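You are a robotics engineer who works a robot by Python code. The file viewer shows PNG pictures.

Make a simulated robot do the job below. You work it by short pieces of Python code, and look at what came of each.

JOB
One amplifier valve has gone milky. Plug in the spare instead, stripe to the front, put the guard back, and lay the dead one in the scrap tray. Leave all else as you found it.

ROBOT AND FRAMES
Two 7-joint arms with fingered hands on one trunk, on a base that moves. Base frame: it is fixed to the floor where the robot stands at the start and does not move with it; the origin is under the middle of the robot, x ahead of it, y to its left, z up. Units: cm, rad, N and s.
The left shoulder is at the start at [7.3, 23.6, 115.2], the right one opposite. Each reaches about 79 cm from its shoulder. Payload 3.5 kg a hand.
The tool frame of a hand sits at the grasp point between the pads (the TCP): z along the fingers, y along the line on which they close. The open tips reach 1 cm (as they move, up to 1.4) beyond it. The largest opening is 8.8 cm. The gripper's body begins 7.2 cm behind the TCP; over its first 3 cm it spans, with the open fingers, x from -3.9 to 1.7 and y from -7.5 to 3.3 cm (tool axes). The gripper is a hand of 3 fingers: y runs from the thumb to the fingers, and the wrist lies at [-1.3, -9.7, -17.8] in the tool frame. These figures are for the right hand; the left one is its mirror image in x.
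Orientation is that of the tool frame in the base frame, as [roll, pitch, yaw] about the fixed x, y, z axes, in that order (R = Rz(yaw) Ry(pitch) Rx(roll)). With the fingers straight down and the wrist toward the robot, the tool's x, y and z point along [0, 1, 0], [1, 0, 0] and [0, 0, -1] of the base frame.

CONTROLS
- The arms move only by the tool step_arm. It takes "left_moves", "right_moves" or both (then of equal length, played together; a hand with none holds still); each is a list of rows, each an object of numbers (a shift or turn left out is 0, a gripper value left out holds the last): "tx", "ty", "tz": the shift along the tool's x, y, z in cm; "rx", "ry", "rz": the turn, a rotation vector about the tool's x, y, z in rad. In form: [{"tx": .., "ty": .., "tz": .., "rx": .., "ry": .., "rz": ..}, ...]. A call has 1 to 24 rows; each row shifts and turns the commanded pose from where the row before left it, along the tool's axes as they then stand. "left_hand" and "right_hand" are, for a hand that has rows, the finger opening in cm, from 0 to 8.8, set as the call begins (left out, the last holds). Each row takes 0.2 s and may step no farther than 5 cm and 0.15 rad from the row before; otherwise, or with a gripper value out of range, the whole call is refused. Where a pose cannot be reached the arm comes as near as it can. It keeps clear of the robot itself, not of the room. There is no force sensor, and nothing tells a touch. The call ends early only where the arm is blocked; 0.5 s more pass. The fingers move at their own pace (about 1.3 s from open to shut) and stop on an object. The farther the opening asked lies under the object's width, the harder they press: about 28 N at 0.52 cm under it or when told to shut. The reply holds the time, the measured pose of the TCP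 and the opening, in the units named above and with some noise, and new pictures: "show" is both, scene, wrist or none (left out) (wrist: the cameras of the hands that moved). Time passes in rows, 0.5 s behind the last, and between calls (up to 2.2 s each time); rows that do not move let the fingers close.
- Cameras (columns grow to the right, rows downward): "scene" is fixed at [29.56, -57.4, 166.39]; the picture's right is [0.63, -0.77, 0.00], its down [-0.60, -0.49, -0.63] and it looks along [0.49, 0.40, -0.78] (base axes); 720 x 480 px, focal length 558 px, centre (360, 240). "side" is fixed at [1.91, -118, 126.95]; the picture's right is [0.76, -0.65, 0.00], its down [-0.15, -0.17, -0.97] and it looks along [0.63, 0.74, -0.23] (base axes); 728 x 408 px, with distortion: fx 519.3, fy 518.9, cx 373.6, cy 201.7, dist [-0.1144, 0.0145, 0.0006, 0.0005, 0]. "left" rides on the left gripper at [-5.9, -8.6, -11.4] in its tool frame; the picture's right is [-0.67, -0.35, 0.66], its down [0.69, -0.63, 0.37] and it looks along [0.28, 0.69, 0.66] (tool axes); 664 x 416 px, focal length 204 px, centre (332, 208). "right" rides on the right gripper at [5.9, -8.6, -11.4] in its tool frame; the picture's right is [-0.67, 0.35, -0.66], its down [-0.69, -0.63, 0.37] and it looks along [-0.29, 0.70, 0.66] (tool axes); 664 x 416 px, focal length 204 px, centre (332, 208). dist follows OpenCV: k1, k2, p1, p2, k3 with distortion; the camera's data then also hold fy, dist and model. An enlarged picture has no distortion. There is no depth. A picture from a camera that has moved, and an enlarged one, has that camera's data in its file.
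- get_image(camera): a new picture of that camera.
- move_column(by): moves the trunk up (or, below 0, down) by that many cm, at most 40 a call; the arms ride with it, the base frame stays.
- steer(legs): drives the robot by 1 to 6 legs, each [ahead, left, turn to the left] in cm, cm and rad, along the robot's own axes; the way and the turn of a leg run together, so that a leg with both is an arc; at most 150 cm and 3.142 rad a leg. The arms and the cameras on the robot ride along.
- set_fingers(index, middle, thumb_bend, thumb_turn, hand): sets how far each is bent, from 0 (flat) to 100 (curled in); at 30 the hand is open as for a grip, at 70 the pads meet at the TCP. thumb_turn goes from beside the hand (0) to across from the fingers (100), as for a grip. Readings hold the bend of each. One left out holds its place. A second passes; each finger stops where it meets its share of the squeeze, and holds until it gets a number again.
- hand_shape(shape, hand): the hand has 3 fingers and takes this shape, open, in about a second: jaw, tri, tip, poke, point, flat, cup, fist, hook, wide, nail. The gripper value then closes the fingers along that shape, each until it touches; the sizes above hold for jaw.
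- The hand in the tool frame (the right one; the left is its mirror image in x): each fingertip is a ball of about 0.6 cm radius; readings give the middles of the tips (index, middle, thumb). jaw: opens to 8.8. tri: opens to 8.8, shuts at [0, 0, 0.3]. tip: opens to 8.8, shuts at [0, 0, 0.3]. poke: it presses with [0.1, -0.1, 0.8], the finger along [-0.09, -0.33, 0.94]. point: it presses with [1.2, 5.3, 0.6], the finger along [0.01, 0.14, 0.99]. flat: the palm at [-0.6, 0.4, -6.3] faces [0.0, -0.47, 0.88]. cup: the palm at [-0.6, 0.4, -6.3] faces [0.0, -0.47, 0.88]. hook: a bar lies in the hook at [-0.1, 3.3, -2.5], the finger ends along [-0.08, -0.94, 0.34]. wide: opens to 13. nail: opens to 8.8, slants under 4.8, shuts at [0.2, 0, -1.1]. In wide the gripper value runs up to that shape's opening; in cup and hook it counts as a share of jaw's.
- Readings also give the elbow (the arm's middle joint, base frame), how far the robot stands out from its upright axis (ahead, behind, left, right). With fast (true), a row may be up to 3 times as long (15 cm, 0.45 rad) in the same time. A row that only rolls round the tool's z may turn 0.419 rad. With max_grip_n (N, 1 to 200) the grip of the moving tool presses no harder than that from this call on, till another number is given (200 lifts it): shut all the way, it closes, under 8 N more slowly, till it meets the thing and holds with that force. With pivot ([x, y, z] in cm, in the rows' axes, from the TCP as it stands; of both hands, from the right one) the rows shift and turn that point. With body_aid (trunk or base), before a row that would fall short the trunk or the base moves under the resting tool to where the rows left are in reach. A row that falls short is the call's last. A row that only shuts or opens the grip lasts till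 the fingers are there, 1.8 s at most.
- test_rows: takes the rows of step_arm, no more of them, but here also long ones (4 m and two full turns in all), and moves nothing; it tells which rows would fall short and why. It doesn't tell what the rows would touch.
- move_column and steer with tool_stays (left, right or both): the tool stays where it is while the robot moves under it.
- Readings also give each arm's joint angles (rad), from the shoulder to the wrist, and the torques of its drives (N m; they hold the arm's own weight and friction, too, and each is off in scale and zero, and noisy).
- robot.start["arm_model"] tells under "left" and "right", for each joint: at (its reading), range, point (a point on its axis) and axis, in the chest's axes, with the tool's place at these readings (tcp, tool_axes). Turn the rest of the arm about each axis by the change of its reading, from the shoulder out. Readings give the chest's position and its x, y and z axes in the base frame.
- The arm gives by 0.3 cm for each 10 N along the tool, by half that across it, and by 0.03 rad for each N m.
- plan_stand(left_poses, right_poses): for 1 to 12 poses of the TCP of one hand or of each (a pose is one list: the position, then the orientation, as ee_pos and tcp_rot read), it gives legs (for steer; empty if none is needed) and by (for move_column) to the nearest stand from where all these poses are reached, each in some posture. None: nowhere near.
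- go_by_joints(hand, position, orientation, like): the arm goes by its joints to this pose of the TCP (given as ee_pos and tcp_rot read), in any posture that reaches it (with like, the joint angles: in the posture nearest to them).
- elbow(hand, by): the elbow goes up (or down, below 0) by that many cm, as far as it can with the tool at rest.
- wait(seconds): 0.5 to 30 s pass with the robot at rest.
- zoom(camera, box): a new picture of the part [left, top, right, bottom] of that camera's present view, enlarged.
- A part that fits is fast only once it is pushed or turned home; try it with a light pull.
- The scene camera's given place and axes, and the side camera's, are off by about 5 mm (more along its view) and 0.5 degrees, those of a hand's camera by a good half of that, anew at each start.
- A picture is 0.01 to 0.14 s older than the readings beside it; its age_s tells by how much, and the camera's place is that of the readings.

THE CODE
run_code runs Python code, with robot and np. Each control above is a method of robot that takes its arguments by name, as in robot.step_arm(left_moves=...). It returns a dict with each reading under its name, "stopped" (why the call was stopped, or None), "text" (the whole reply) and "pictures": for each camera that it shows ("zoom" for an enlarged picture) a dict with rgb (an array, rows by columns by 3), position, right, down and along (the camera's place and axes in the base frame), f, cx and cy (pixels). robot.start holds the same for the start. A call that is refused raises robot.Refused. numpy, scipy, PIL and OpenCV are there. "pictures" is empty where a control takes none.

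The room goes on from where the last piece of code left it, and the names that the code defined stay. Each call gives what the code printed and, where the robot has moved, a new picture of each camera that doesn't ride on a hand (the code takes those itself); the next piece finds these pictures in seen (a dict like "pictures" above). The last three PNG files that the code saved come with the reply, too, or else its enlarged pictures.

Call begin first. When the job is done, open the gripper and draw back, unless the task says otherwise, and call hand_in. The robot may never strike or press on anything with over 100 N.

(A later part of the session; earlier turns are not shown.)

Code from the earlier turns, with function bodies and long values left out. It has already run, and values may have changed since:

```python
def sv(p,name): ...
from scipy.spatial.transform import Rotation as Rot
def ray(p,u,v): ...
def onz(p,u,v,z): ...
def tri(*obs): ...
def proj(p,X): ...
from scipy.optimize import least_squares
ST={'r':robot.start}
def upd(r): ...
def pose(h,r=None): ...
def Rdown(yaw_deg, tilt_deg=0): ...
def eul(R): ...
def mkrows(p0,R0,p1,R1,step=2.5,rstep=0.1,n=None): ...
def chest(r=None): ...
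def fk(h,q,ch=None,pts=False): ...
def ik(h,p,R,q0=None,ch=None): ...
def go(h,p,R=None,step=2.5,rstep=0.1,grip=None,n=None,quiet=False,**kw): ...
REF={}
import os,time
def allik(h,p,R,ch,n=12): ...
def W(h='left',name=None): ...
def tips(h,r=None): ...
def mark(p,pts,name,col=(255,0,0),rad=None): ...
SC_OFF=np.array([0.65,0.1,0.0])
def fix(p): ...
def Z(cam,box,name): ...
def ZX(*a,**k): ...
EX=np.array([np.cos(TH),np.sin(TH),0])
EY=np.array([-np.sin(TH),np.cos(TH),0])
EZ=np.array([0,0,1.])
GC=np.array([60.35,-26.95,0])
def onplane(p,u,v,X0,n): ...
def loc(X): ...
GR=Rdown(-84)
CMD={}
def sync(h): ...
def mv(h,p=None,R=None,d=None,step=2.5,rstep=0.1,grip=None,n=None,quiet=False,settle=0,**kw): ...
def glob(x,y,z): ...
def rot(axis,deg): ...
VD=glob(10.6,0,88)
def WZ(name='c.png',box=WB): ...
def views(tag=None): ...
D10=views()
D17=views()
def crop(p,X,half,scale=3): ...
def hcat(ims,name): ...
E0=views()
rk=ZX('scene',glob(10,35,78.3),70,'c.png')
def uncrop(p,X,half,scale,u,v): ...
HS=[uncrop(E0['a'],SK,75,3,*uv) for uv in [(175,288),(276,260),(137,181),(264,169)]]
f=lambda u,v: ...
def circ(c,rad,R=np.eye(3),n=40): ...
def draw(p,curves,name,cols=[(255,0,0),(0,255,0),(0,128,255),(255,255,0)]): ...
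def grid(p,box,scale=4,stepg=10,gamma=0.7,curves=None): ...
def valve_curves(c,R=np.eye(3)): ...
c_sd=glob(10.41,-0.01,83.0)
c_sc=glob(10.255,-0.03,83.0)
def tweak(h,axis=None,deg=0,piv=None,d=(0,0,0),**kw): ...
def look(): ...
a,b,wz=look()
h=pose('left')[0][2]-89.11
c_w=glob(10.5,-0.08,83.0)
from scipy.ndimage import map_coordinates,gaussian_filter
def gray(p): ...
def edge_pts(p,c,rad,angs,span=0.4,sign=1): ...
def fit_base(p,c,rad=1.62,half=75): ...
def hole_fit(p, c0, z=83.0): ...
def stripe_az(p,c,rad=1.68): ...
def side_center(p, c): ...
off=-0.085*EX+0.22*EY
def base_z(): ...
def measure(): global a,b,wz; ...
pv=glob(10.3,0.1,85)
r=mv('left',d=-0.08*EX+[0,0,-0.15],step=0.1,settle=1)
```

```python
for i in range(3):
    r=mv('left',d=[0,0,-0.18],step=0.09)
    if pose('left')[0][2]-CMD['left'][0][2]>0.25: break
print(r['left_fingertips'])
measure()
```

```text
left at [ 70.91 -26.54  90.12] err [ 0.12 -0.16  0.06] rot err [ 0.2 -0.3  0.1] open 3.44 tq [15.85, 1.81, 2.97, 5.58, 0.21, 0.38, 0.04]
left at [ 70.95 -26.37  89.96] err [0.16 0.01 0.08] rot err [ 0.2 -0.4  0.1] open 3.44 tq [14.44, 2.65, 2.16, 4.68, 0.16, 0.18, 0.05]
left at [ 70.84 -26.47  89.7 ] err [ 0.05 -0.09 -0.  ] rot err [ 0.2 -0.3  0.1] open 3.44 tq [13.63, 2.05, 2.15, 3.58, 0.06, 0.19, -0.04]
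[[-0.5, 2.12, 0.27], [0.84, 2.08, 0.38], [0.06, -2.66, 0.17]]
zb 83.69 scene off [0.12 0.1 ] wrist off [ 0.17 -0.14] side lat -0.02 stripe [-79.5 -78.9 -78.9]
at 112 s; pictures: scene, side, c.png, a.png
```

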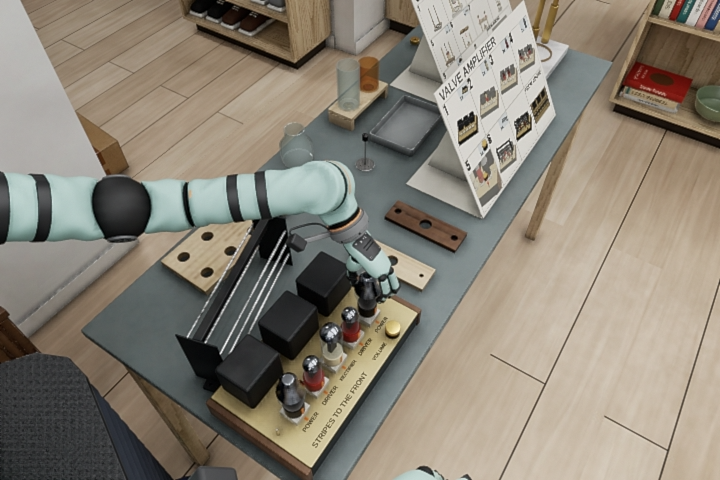

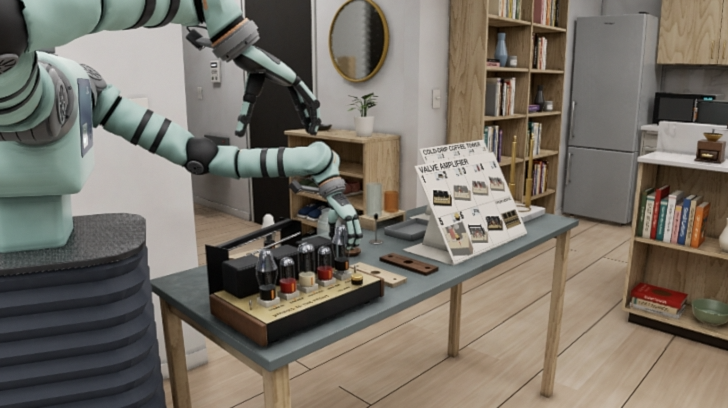

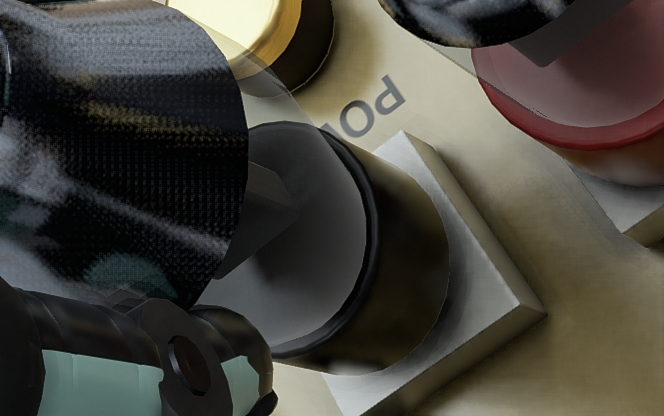

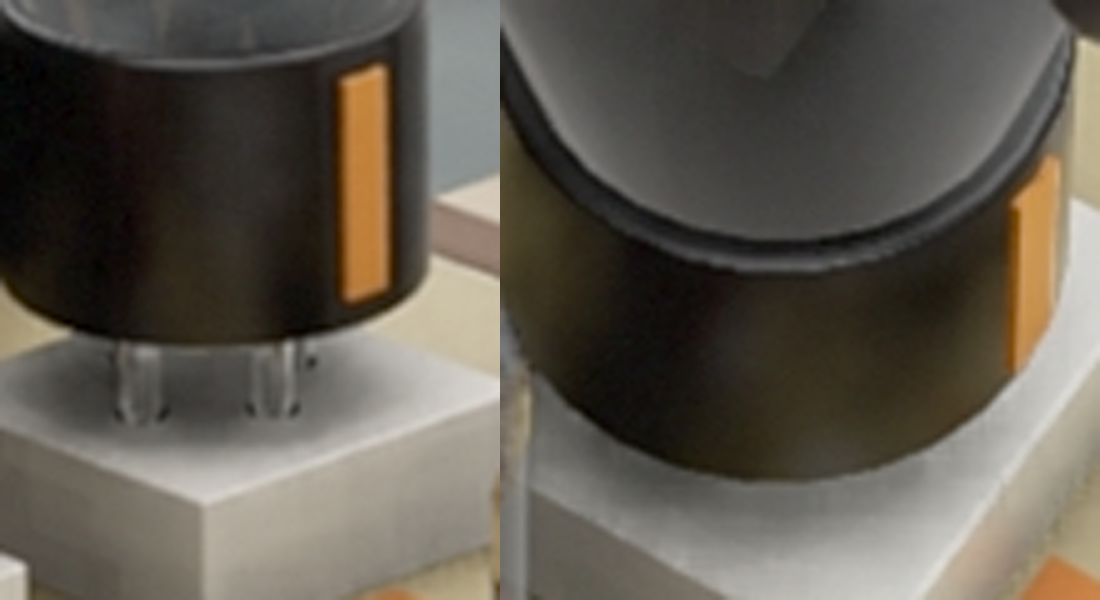

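```python
for i in range(8):
    r=mv('left',d=[0,0,-0.2],step=0.1)
    if pose('left')[0][2]-CMD['left'][0][2]>0.55: break
print(r['left_fingertips'])
measure()
```

```text
left at [ 70.82 -26.5   89.71] err [ 0.03 -0.12  0.21] rot err [ 0.2 -0.3  0.1] open 3.44 tq [11.64, 2.01, 1.61, 3.91, -0.19, 0.02, 0.07]
left at [ 70.92 -26.37  89.4 ] err [0.13 0.01 0.1 ] rot err [ 0.2 -0.3  0.1] open 3.44 tq [12.64, 1.66, 1.81, 3.5, -0.21, -0.01, 0.03]
left at [ 70.85 -26.28  89.4 ] err [0.06 0.1  0.3 ] rot err [ 0.1 -0.4  0.2] open 3.45 tq [10.39, 2.53, 1.05, 2.35, -0.33, -0.15, -0.04]
left at [ 70.8  -26.62  89.23] err [ 0.01 -0.24  0.33] rot err [ 0.1 -0.4  0.2] open 3.45 tq [10.18, 1.74, 0.61, 1.9, -0.47, -0.22, -0.06]
left at [ 70.92 -26.42  89.12] err [ 0.13 -0.04  0.42] rot err [ 0.  -0.5  0.1] open 3.45 tq [8.18, 1.81, 0.09, 1.4, -0.71, -0.45, -0.03]
left at [ 70.85 -26.38  88.73] err [ 0.06 -0.    0.23] rot err [ 0.  -0.5  0.1] open 3.45 tq [9.46, 2.19, 0.74, 2.03, -0.53, -0.25, -0.11]
left at [ 70.93 -26.46  88.76] err [ 0.14 -0.08  0.46] rot err [ 0.  -0.5  0.1] open 3.45 tq [9.34, 1.64, -0.21, 0.89, -0.54, -0.47, -0.17]
left at [ 70.89 -26.45  88.61] err [ 0.1  -0.07  0.51] rot err [ 0.  -0.5  0.1] open 3.45 tq [6.06, 1.8, -0.52, 0.75, -0.86, -0.77, -0.08]
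[[-0.51, 2.21, 0.36], [0.94, 2.04, 0.31], [0.07, -2.87, 0.24]]
zb 82.6 scene off [0.21 0.13] wrist off [ 0.26 -0.23] side lat -0.01 stripe [-82.  -82.  -82.4]
at 118 s; pictures: scene, side, c.png, a.png
```

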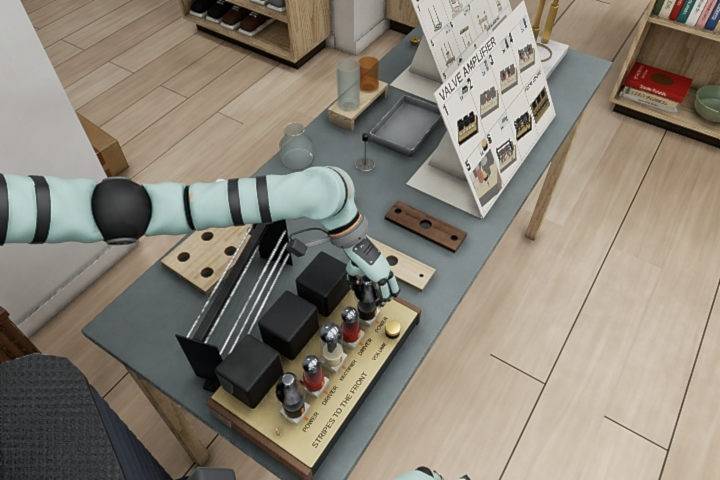

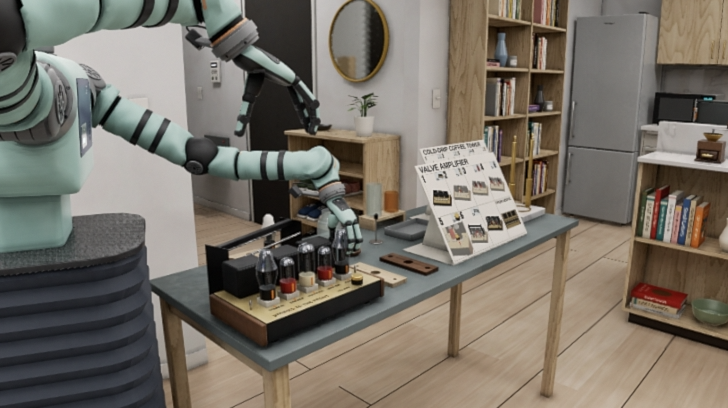

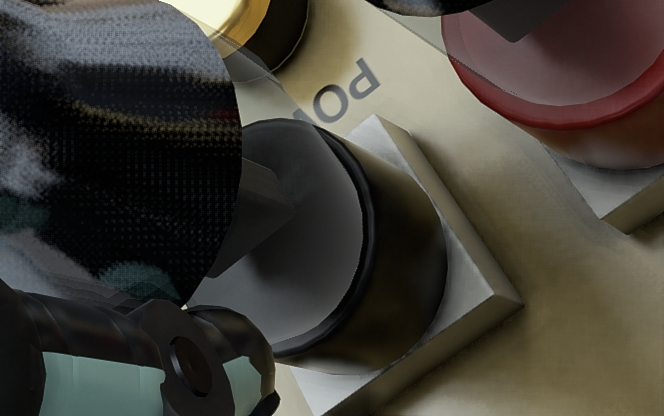

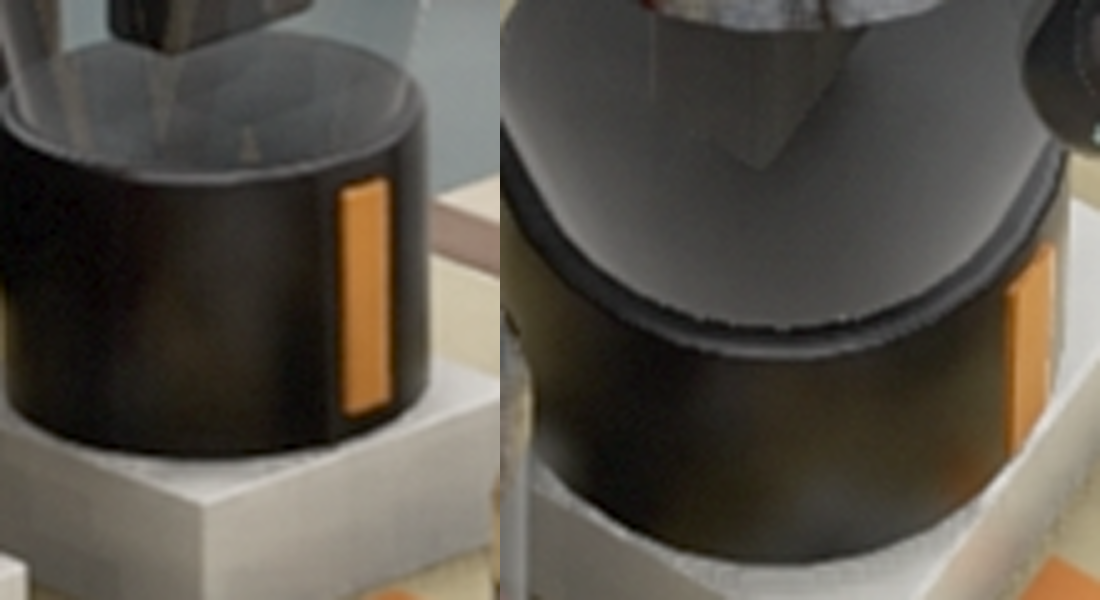

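```python
def same(p,name='t.png'):
    # new enlarged picture with the very same framing as p
    cam='scene' if abs(p['position'][2]-166.39)<0.1 else 'side'
    return cam
bb=ZX('side',VD,60.6);aa=ZX('scene',VD,60)
print([ (k,bb[k],REF['dead_sd'][k]) for k in('f','cx','cy')])
hcat([grid(bb,[310,240,430,370],4),grid(REF['dead_sd'],[310,240,430,370],4)],'a.png')
hcat([grid(aa,[290,280,440,420],3),grid(REF['dead_sc'],[290,280,440,420],3)],'b.png')
print(fit_base(aa,glob(10.27,-0.04,83.06)),fit_base(REF['dead_sc'],glob(10.27,-0.04,83.06)))
```

```text
[('f', 3096.2, 3096.2), ('cx', 553.2, 553.2), ('cy', -96.2, -96.2)]
(array([ 70.54858426, -25.9324711 ,  83.06      ]), np.float64(0.009023011161207517)) (array([ 70.56947323, -25.91623545,  83.06      ]), np.float64(0.009396576900504883))
at 118 s; pictures: a.png, b.png
```

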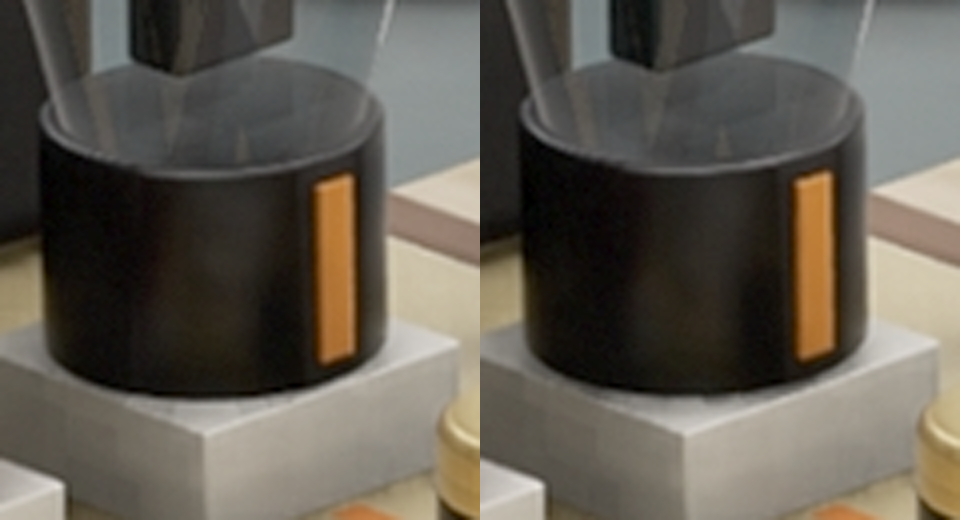

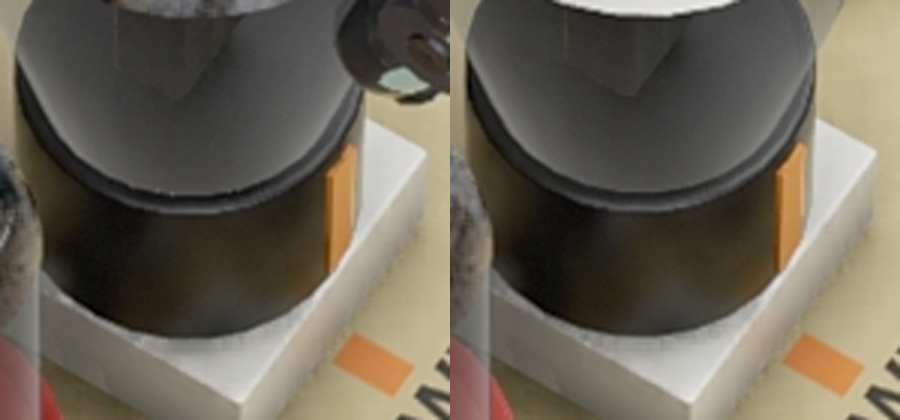

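```python
r=mv('left',d=[0,0,0.5],step=0.17)
for i in range(4):
    r=mv('left',d=[0,0,0.1],step=0.1)
    if r['left_joint torques'][4]>0.5: break
bb=ZX('side',VD,60.6)
r=mv('left',d=[0,0,-(0.55+0.1*i)],step=0.17)
r=mv('left',d=[0,0,0.45],step=0.17)
r=mv('left',grip=0,max_grip_n=4,settle=1)
r=mv('left',grip=5.6,settle=3);print(r['left_fingertips'])
bb2=ZX('side',VD,60.6)
hcat([grid(bb,[310,240,430,370],3),grid(bb2,[310,240,430,370],3),grid(REF['dead_sd'],[310,240,430,370],3)],'a.png')
```

```text
left at [ 70.84 -26.47  88.68] err [ 0.05 -0.09  0.08] rot err [ 0.1 -0.4  0.2] open 3.43 tq [11.5, 2.2, 1.62, 3.48, -0.23, -0.04, -0.03]
left at [ 70.82 -26.46  88.71] err [ 0.03 -0.08  0.01] rot err [ 0.1 -0.4  0.2] open 3.43 tq [12.25, 2.55, 1.5, 3.68, 0.01, -0.02, -0.14]
left at [ 70.8  -26.43  88.73] err [ 0.01 -0.05 -0.07] rot err [ 0.1 -0.4  0.2] open 3.44 tq [13.75, 2.02, 2.17, 4.06, 0.03, -0.04, -0.06]
left at [ 70.81 -26.43  88.7 ] err [ 0.02 -0.05 -0.2 ] rot err [ 0.1 -0.4  0.2] open 3.44 tq [14.4, 3.47, 1.95, 4.94, 0.24, -0.07, -0.02]
left at [ 70.81 -26.42  88.73] err [ 0.02 -0.04 -0.27] rot err [ 0.1 -0.3  0.2] open 3.43 tq [15.29, 3.15, 2.87, 5.99, 0.33, 0.15, 0.0]
left at [ 70.83 -26.43  88.55] err [ 0.04 -0.05  0.4 ] rot err [-0.1 -0.4  0. ] open 3.58 tq [7.81, 1.64, 0.58, 1.04, -0.74, -0.6, -0.14]
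left at [ 70.9  -26.5   88.61] err [ 0.11 -0.12  0.01] rot err [ 0.  -0.3  0.1] open 3.58 tq [12.83, 2.68, 1.76, 3.44, -0.38, 0.1, -0.11]
left at [ 70.91 -26.48  88.63] err [ 0.12 -0.1   0.03] rot err [ 0.1 -0.4  0.1] open 3.59 tq [12.49, 2.8, 1.41, 3.81, -0.22, -0.07, 0.04]
left at [ 70.79 -26.42  88.43] err [-0.   -0.04 -0.17] rot err [ 0.1 -0.4  0.1] open 5.49 tq [15.23, 2.2, 2.45, 4.47, 0.15, 0.34, 0.01]
[[-0.49, 3.31, 0.28], [0.91, 3.42, 0.36], [-0.02, -3.53, 0.17]]
at 125 s; pictures: scene, side, a.png
```

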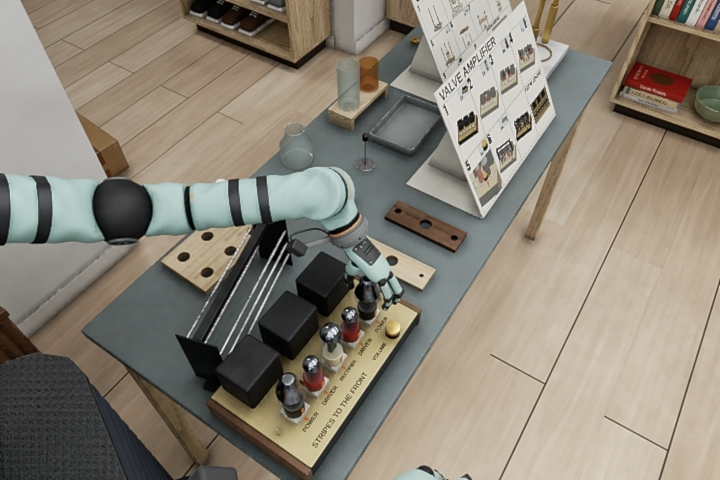

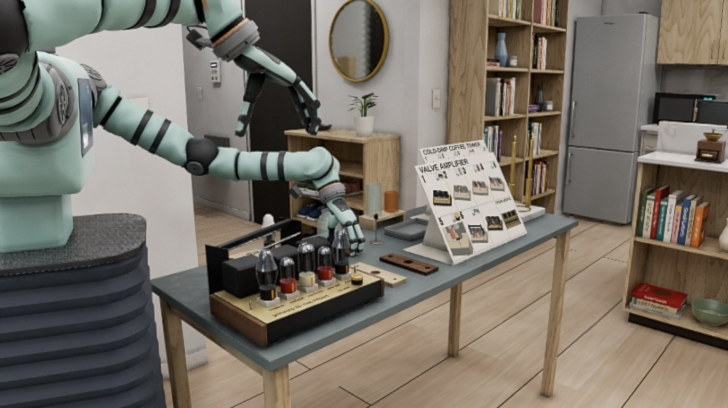

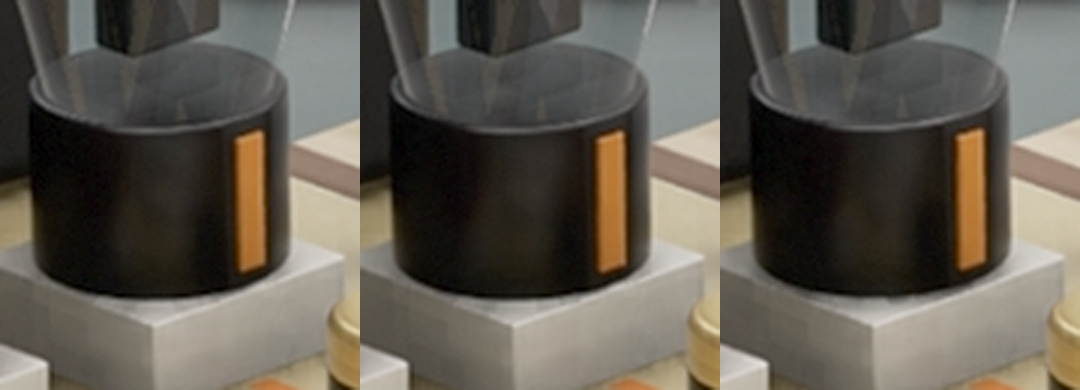

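```python
r=mv('left',d=[0,0,8],step=0.9)
r=mv('left',glob(8,8,104),GR,step=2,settle=1)
REF['new_sd']=ZX('side',VD,60.6,'b.png')
r=mv('left',glob(8,22,101),Rdown(-84+14),step=2,settle=2)
wg=W('left','c.png')
ag=ZX('scene',glob(1,20,83),140,'a.png')
```

```text
left at [ 70.67 -26.42  96.43] err [-0.12 -0.04 -0.17] rot err [ 0.1 -0.4  0.1] open 5.49 tq [14.55, 3.13, 3.18, 4.94, 0.26, 0.29, 0.06]
left at [ 67.32 -17.94 103.78] err [-0.15  0.22 -0.22] rot err [ 0.1 -0.5  0.3] open 5.49 tq [14.3, 3.37, 3.83, 3.5, 0.22, 0.3, 0.07]
left at [ 65.89  -4.25 100.91] err [-0.12 -0.02 -0.09] rot err [ 0.1 -0.3  0.1] open 5.49 tq [10.42, 6.1, 4.7, 3.17, 0.11, 0.35, 0.01]
at 131 s; pictures: scene, side, b.png, c.png, a.png
```

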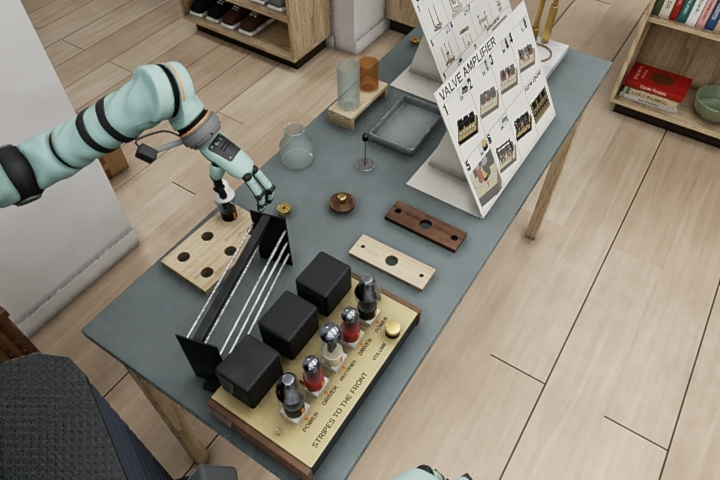

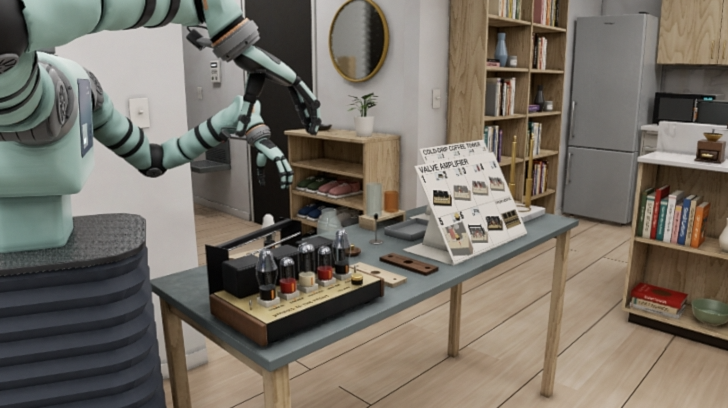

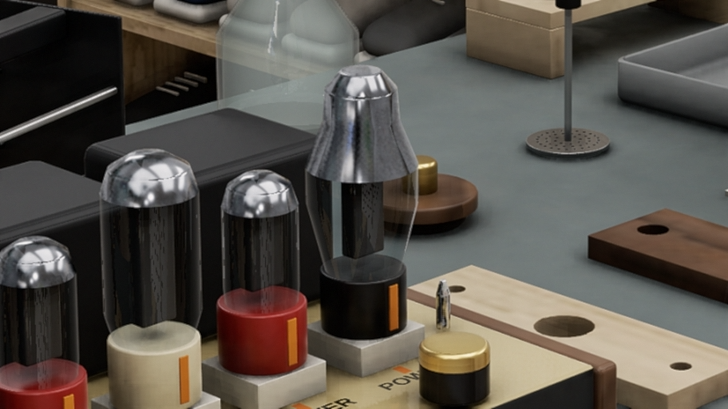

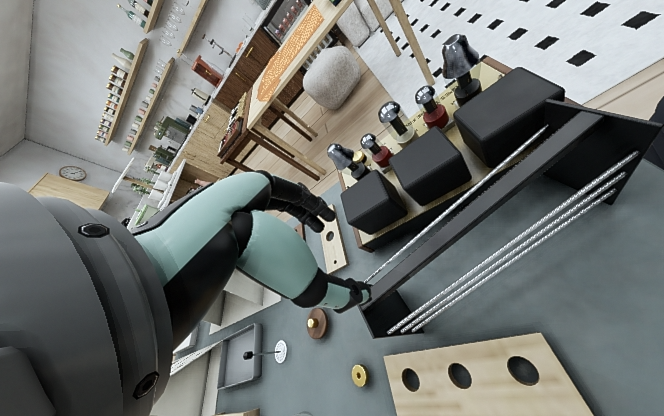

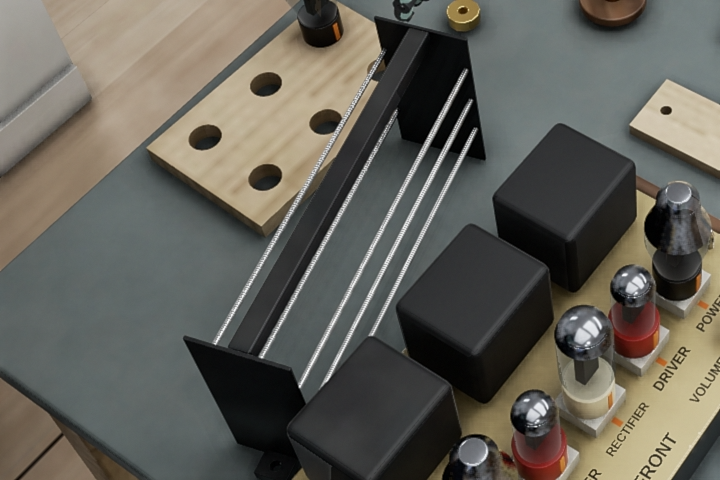

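```python
wn=WZ('a.png',box=[530,85,664,169]);wf=WZ('b.png',box=[330,275,442,345])
sn=ZX('scene',glob(-12,17,86),60);sf=ZX('scene',glob(13,24,86),60)
dn=ZX('side',glob(1,20,85),90)
hcat([grid(sn,[200,60,500,330],2),grid(sf,[220,100,520,370],2)],'c.png')
```

```text
at 131 s; pictures: a.png, b.png, c.png
```

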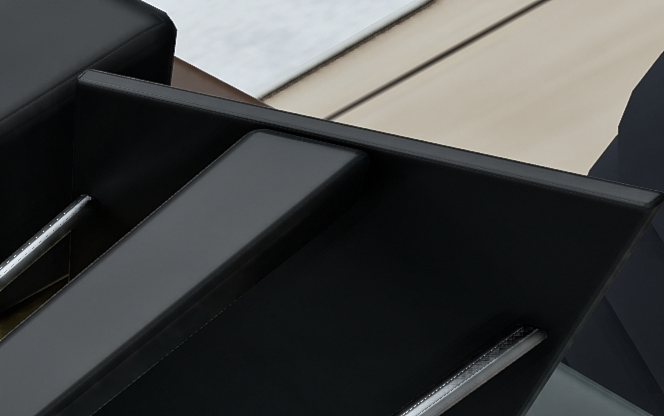

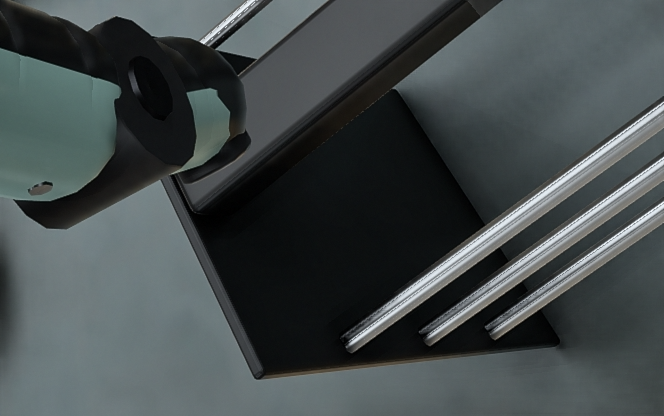

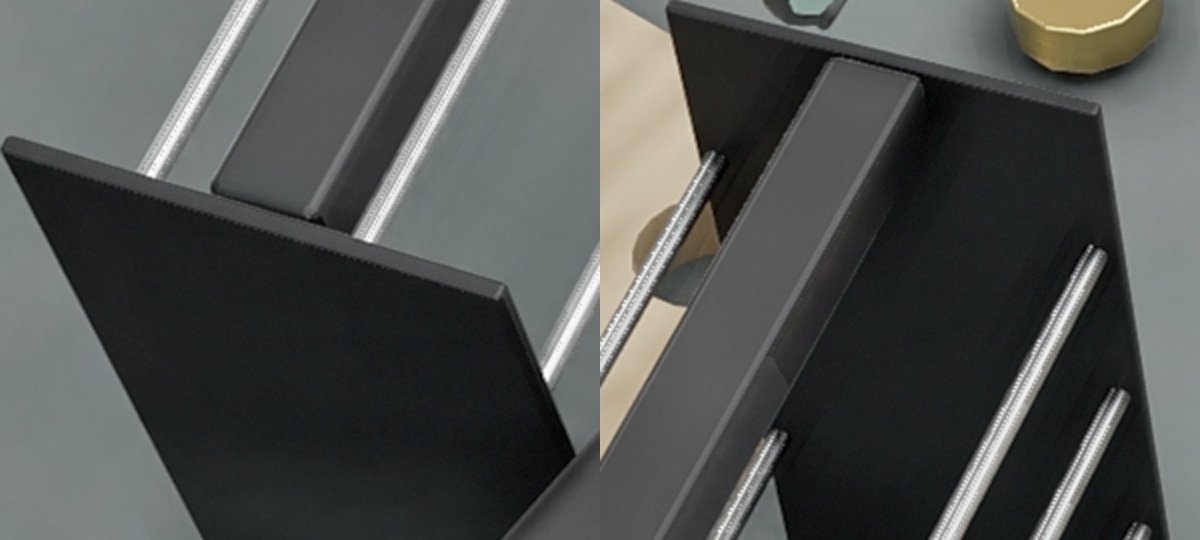

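```python
def adj(p,x):
    p=dict(p);Q=Rot.from_rotvec(x[3:]).as_matrix();p['position']=np.array(p['position'])+x[:3]
    for k in('right','down','along'):p[k]=Q@np.array(p[k])
    return p
obs=[(E0['a'],HS[0],glob(9.66,-0.06,83.0)),(E0['a'],HS[3],glob(11.25,-0.06,83.0)),
     (rk,(408,101),glob(17.4,38.9,77.75)),(rk,(294,201),glob(10.75,39.15,77.75)),(rk,(413,276),glob(10.45,32.5,77.75)),(rk,(103,133),glob(4.35,39.6,88.22)),
     (REF['foot_sc'],(374,168),np.array([47.28,-31.85,96.02])),(REF['foot_sc'],(124,8),np.array([46.46,-24.84,95.93])),(REF['dead_sc'],(355,139),glob(10.4,0,93.45))]
def res(x): return np.r_[np.concatenate([(proj(adj(p,x),X)-uv)/p['f']*90/0.1 for p,uv,X in obs]),(x[:3]+SC_OFF)/0.6,x[3:]/0.009]
s=least_squares(res,np.zeros(6));SCX=s.x;print(SCX.round(4),(s.fun[:-6]*0.1).round(2))
def cal(p): return adj(p,SCX)
f1=lambda u,v:(200+u/2,60+v/2); f2=lambda u,v:(220+(u-600)/2,100+v/2)
NB=tri((wn,660,200),(cal(sn),*f1(6,143)));NF=tri((wn,86,74),(cal(sn),*f1(502,291)));FB=tri((wf,258,377),(cal(sf),*f2(670,5)))
print(loc(NB[0]),NB[1],loc(NF[0]),NF[1],loc(FB[0]),FB[1])
zt_=np.mean([NB[0][2],NF[0][2],FB[0][2]]);FF=onz(cal(sf),*f2(1099,108),FB[0][2]);print(loc(FF),zt_)
NC=(NB[0]+NF[0])/2;FC=(FB[0]+FF)/2;gdir=FC-NC;print('len',np.linalg.norm(gdir),'yaw',np.degrees(np.arctan2(gdir[1],gdir[0])),NC,FC)
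gyaw=np.degrees(np.arctan2(gdir[1],gdir[0]));gc=(NC+FC)/2;gd=gdir*[1,1,0]/np.linalg.norm(gdir[:2])
for nm,c_,d_,yw in [('park',gc-[0,0,.4],gd,gyaw),('parkup',gc*[1,1,0]+[0,0,111],gd,gyaw),('up',GC+[0,0,111],EX,6),('seat',GC+[0,0,95.6],EX,6)]:
    for h,sg,y0,q0 in(('right',-1,90,[1,.6,0,1.5,2,-2.2,-.2]),('left',1,-90,[1,.3,0,1.2,1.8,-2.1,0])):
        q,e=ik(h,c_+sg*8.5*d_,Rdown(yw+y0),q0=q0);print(nm,h,round(e,2),q.round(2),fk(h,q,pts=True)[2][3].round(0))
print(ST['r']['right_joint angles'],pose('right')[0])
```

```text
[-0.5845 -0.2095  0.2469  0.0028 -0.0044 -0.0057] [-0.01 -0.   -0.02  0.01  0.03  0.01 -0.    0.05  0.05  0.08 -0.03 -0.17
  0.02 -0.    0.02  0.07 -0.06 -0.05]
[-12.95  20.3   90.4 ] [0.0, 0.0] [-11.06  13.47  90.41] [0.01, 0.01] [13.45 27.56 90.38] [0.04, 0.04]
[15.32 20.72 90.38] 90.39666666666666
len 27.372781332989938 yaw 21.368894847314632 [ 46.645 -11.41   90.405] [72.13599506 -1.436149   90.38      ]
park right 0.0 [ 0.79 -0.16 -0.6   1.18  1.64 -2.   -0.61] [ 32. -33. 104.]
park left 0.0 [ 0.39  0.32  0.09  1.62  1.37 -1.85 -0.18] [39. 14. 99.]
parkup right 0.0 [ 1.21 -0.02 -0.57  1.4   2.19 -2.23 -0.03] [ 39. -36. 114.]
parkup left 0.0 [ 0.73  0.69 -0.01  1.81  1.94 -2.18  0.48] [ 48.  20. 110.]
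up right 0.0 [ 1.04  0.46 -0.47  1.68  2.37 -2.22  0.03] [ 34. -51. 113.]
up left 0.0 [ 1.14  0.18 -0.16  1.24  1.55 -2.05  0.17] [ 51.   0. 114.]
seat right 0.0 [ 0.7   0.26 -0.4   1.58  1.98 -2.23 -0.3 ] [ 29. -46. 103.]
seat left 0.0 [ 0.91  0.12 -0.23  1.12  1.29 -1.66 -0.2 ] [ 47.   2. 107.]
[-0.003, 1.792, 0.476, 2.313, 1.986, -1.525, 1.316] [ 38.79 -54.02 119.87]
at 131 s; pictures: none, as the robot has not moved
```

```python
GL=gc*[1,1,0]+8.5*gd;GRt=gc*[1,1,0]-8.5*gd
RL=Rdown(gyaw-90);RR=Rdown(gyaw+90)
r=mv('left',GL+[0,0,95],RL,grip=3.6,step=1.2)
r=upd(robot.go_by_joints(hand='right',position=[47,-32,113],orientation=eul(Rdown(96)),like=[1.04,0.5,-0.47,1.75,2.37,-2.22,0.03]));print(r['stopped'],pose('right')[0],r['right_joint angles'],r['right_elbow'])
CMD['right']=(np.array([47,-32,113.]),Rdown(96))
wr=W('right','a.png')
```

```text
left at [67.29 -3.31 94.84] err [-0.02  0.02 -0.16] rot err [-0.  -0.2 -0.1] open 3.56 tq [9.88, 6.05, 3.8, 3.98, 0.14, 0.31, -0.03]
None [ 46.93 -31.96 112.96] [1.023, 0.742, -0.506, 1.908, 2.506, -2.061, 0.005] [30.28, -57.27, 115.75]
at 135 s; pictures: scene, side, a.png
```

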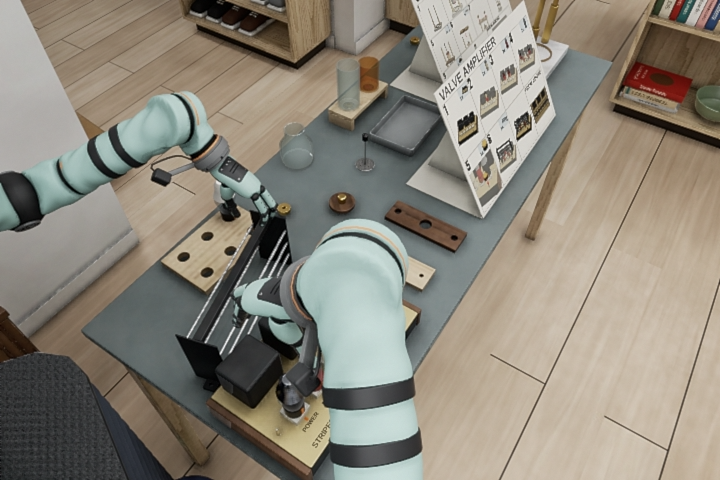

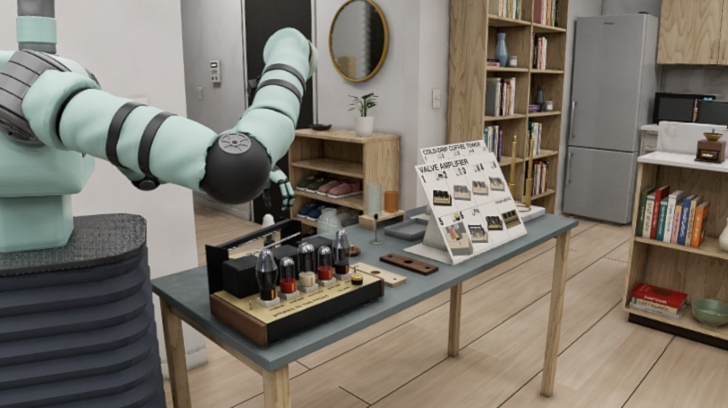

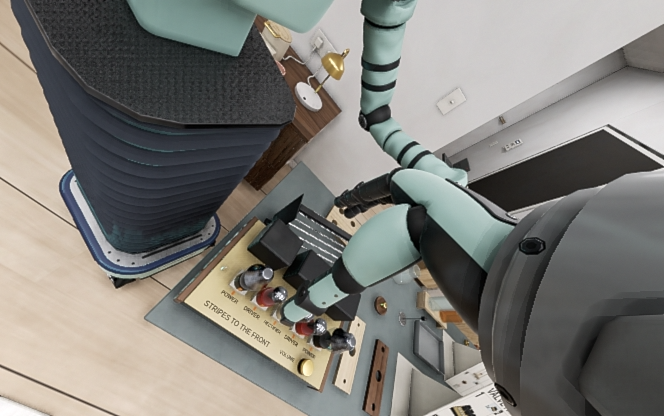

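```python
r=mv('right',GRt+[0,0,103],RR,grip=3.6,step=2)
r=mv('right',GRt+[0,0,93.5],RR,step=1.2,settle=1);print(r['right_elbow'],r['right_joint angles'],r['right_fingertips'])
r=mv('left',GL+[0,0,93.5],RL,step=1,settle=1);print(r['left_fingertips'])
gn=np.array([-gd[1],gd[0],0])
def barlines(c,d,ztop):
    n_=np.array([-d[1],d[0],0]);c=np.array(c)*[1,1,0]
    return [[c+t*d+0.72*s*n_+[0,0,z] for t in np.linspace(-13.4,13.4,8)] for s,z in((1,ztop),(-1,ztop),(1,ztop-1.3),(-1,ztop-1.3))]
zl=ZX('left',GL+[0,0,90],100);zr=ZX('right',GRt+[0,0,90],100)
draw(zl,barlines(gc,gd,90.33),'a.png');draw(zr,barlines(gc,gd,90.33),'b.png')
```

```text
right at [ 51.49  -9.47 102.96] err [ 0.02  0.05 -0.04] rot err [-0.1 -0.1 -0. ] open 3.64 tq [18.97, 1.41, 5.68, 3.62, 0.32, 0.33, 0.02]
right at [51.53 -9.51 93.6 ] err [0.06 0.01 0.1 ] rot err [-0.1  0.  -0. ] open 3.64 tq [17.83, -0.38, 4.6, 4.76, 0.24, 0.35, -0.01]
[35.57, -38.21, 107.56] [0.99, 0.04, -0.88, 1.292, 1.887, -1.758, -0.532] [[0.48, 2.45, 0.26], [-0.9, 2.4, 0.31], [-0.01, -2.43, 0.18]]
left at [67.3  -3.34 93.34] err [-0.01 -0.01 -0.16] rot err [-0.1 -0.2 -0.1] open 3.56 tq [9.6, 5.48, 3.09, 4.12, 0.12, 0.32, 0.03]
[[-0.44, 2.38, 0.32], [0.96, 2.43, 0.3], [0.04, -2.48, 0.35]]
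at 143 s; pictures: scene, side, a.png, b.png
```

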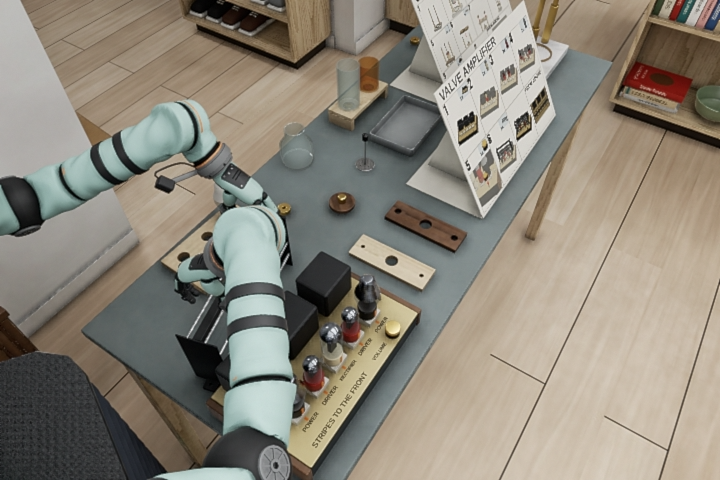

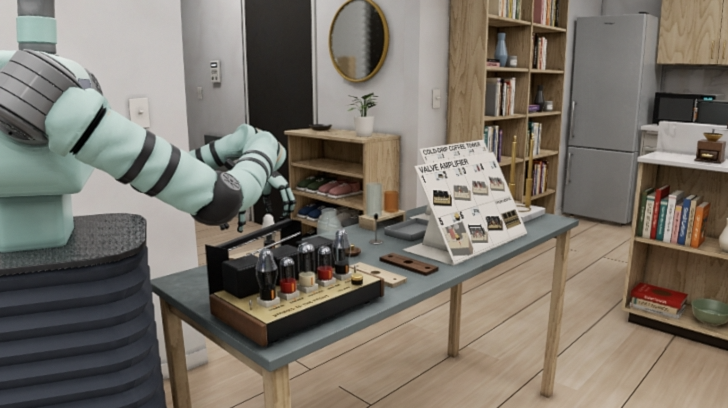

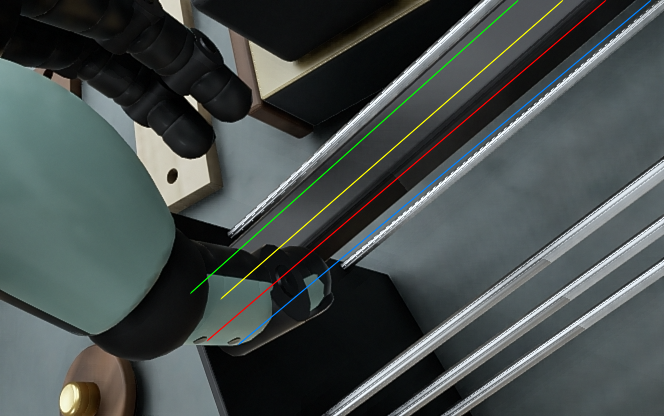

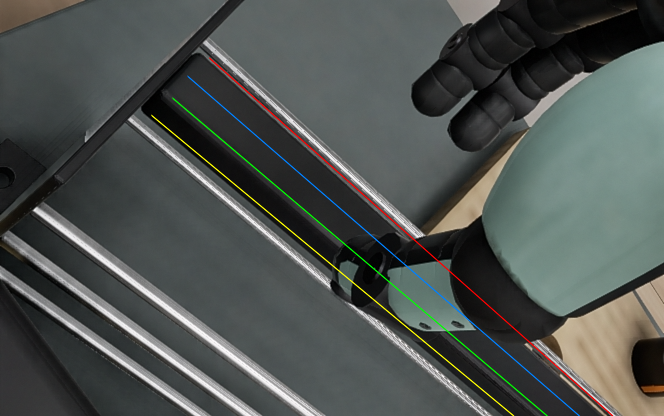

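```python
def mv2(pl,Rl,pr,Rr,step=1.5,rstep=0.08,grip=None,settle=0,n=None,quiet=False,**kw):
    (l0,L0),(r0,R0)=CMD['left'],CMD['right']
    if n is None: n=max(len(mkrows(l0,L0,pl,Rl,step,rstep)),len(mkrows(r0,R0,pr,Rr,step,rstep)))
    A_=mkrows(l0,L0,pl,Rl,n=n)+[dict(tx=0.)]*settle;B_=mkrows(r0,R0,pr,Rr,n=n)+[dict(tx=0.)]*settle
    ok=True
    for i in range(0,len(A_),24):
        a_=dict(left_moves=A_[i:i+24],right_moves=B_[i:i+24])
        if grip is not None: a_.update(left_hand=grip,right_hand=grip)
        r=upd(robot.step_arm(**a_,**kw))
        if r['stopped']: print('STOPPED',r['stopped']);ok=False;break
    CMD['left']=(np.array(pl,float),Rl) if ok else pose('left');CMD['right']=(np.array(pr,float),Rr) if ok else pose('right')
    if not quiet:
        for h,p in(('left',pl),('right',pr)):
            print(h,loc(pose(h)[0]),'err',(pose(h)[0]-p).round(2),'open',r[h+'_opening'],'tips',r[h+'_fingertips'],'tq56',r[h+'_joint torques'][4:6])
    return r
def both(d=(0,0,0),yaw=0,dl=(0,0,0),dr=(0,0,0),**kw):
    (l0,L0),(r0,R0)=CMD['left'],CMD['right'];c=(l0+r0)/2;Q=rot(EZ,yaw);d=np.array(d,float)
    return mv2(c+Q@(l0-c)+d+dl,Q@L0,c+Q@(r0-c)+d+dr,Q@R0,**kw)
r=mv2(GL-0.15*gn+[0,0,90.05],RL,GRt-0.15*gn+[0,0,89.85],RR,step=0.6,settle=1)
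r=both(grip=2.2,settle=3)
r=both(grip=0,max_grip_n=5,settle=3)
r=both(grip=0,max_grip_n=12,settle=3)
zl=ZX('left',GL+[0,0,90],100,'a.png');zr=ZX('right',GRt+[0,0,90],100,'b.png');dn=ZX('side',glob(1,20,87),90,'c.png')
```

```text
left [ 9.48 22.74 89.92] err [ 0.04  0.13 -0.13] open 3.56 tips [[-0.44, 2.38, 0.32], [0.96, 2.43, 0.3], [0.04, -2.48, 0.35]] tq56 [0.14, 0.29]
right [-6.97 18.11 89.86] err [ 0.   -0.01  0.01] open 3.64 tips [[0.48, 2.45, 0.26], [-0.9, 2.4, 0.31], [-0.01, -2.43, 0.18]] tq56 [0.28, 0.34]
left [ 9.47 22.74 89.94] err [ 0.03  0.13 -0.11] open 2.32 tips [[-0.5, 1.69, 0.26], [0.91, 1.66, 0.39], [-0.04, -1.79, 0.19]] tq56 [0.16, 0.44]
right [-6.97 18.09 89.88] err [ 0.   -0.03  0.03] open 2.19 tips [[0.51, 1.74, 0.29], [-0.89, 1.72, 0.34], [-0.05, -1.77, 0.29]] tq56 [0.33, 0.29]
left [ 9.47 22.72 89.95] err [ 0.03  0.11 -0.1 ] open 1.28 tips [[-0.48, 1.19, 0.45], [0.86, 1.23, 0.27], [0.09, -1.27, 0.23]] tq56 [-0.02, 0.21]
right [-6.98 18.08 89.86] err [-0.01 -0.04  0.01] open 1.42 tips [[0.46, 1.1, 0.26], [-0.93, 1.25, 0.25], [-0.01, -1.18, 0.2]] tq56 [0.3, 0.31]
left [ 9.5  22.75 89.93] err [ 0.06  0.14 -0.12] open 1.16 tips [[-0.58, 1.13, 0.38], [0.86, 1.23, 0.27], [-0.03, -1.19, 0.16]] tq56 [0.23, 0.35]
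right [-6.96 18.09 89.87] err [ 0.01 -0.03  0.02] open 1.13 tips [[0.46, 1.1, 0.26], [-1.03, 1.23, 0.27], [-0.01, -1.18, 0.2]] tq56 [0.37, 0.37]
at 149 s; pictures: scene, side, a.png, b.png, c.png
```

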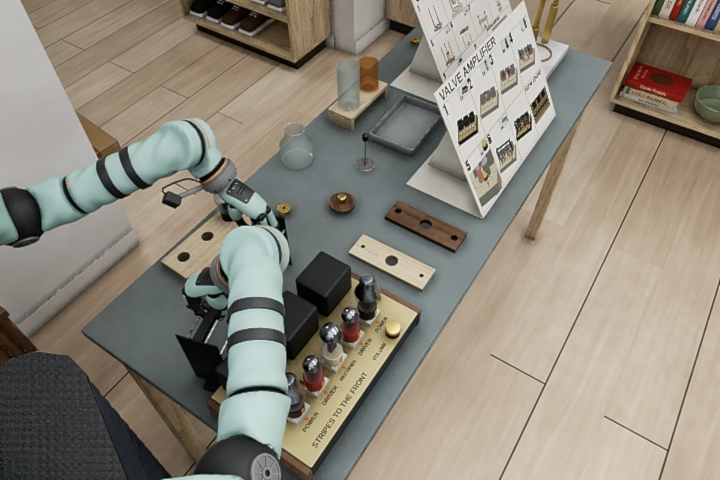

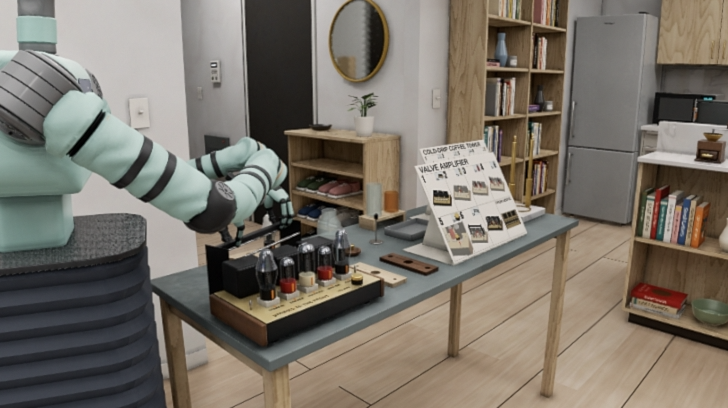

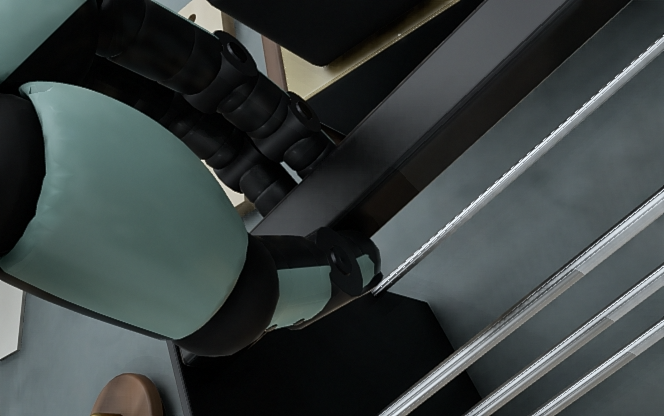

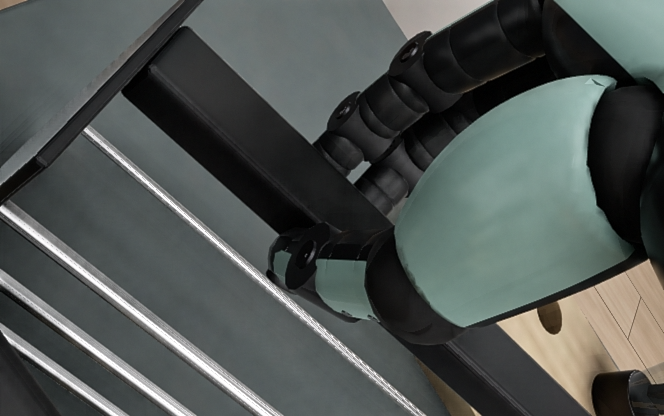

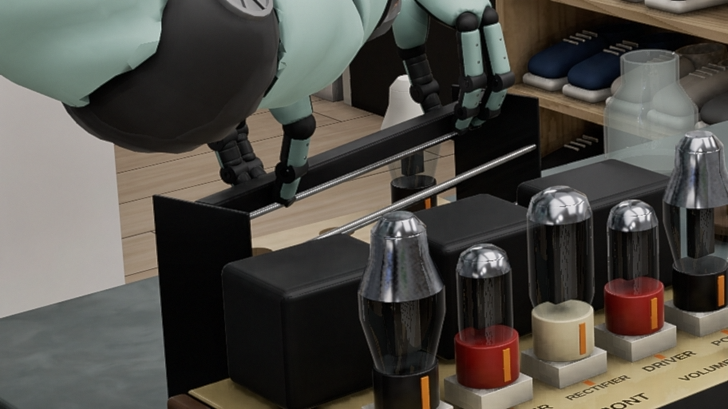

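```python
r=both(d=[0,0,1.5]+0.4*EY,step=0.3)
r=both(d=[0,0,1.0],yaw=6.0-gyaw,step=0.3,rstep=0.03,settle=2)
dn=ZX('side',glob(1,20,87),90,'a.png')
r=upd(robot.wait(seconds=2));print(r['left_fingertips'],r['right_fingertips'])
dn=ZX('side',glob(1,20,87),90,'b.png');wr=W('right','c.png')
```

```text
left [ 9.5  22.98 91.38] err [ 0.08 -0.03 -0.17] open 1.15 tips [[-0.58, 1.13, 0.38], [0.86, 1.23, 0.27], [-0.03, -1.19, 0.16]] tq56 [0.75, 0.48]
right [-6.87 18.42 91.24] err [ 0.1  -0.09 -0.11] open 1.11 tips [[0.46, 1.1, 0.26], [-0.96, 1.27, 0.32], [0.14, -1.19, 0.22]] tq56 [0.3, 0.61]
left [ 9.76 20.78 92.37] err [ 0.02  0.02 -0.18] open 1.16 tips [[-0.58, 1.13, 0.38], [0.86, 1.23, 0.27], [-0.1, -1.25, 0.22]] tq56 [0.75, 0.52]
right [-7.3  20.66 92.29] err [-0.02 -0.12 -0.06] open 1.15 tips [[0.49, 1.05, 0.34], [-0.87, 1.23, 0.39], [0.05, -1.16, 0.16]] tq56 [0.17, 0.6]
[[-0.58, 1.13, 0.38], [0.86, 1.23, 0.27], [-0.1, -1.25, 0.22]] [[0.49, 1.05, 0.34], [-0.87, 1.23, 0.39], [0.05, -1.16, 0.16]]
at 155 s; pictures: scene, side, a.png, b.png, c.png
```

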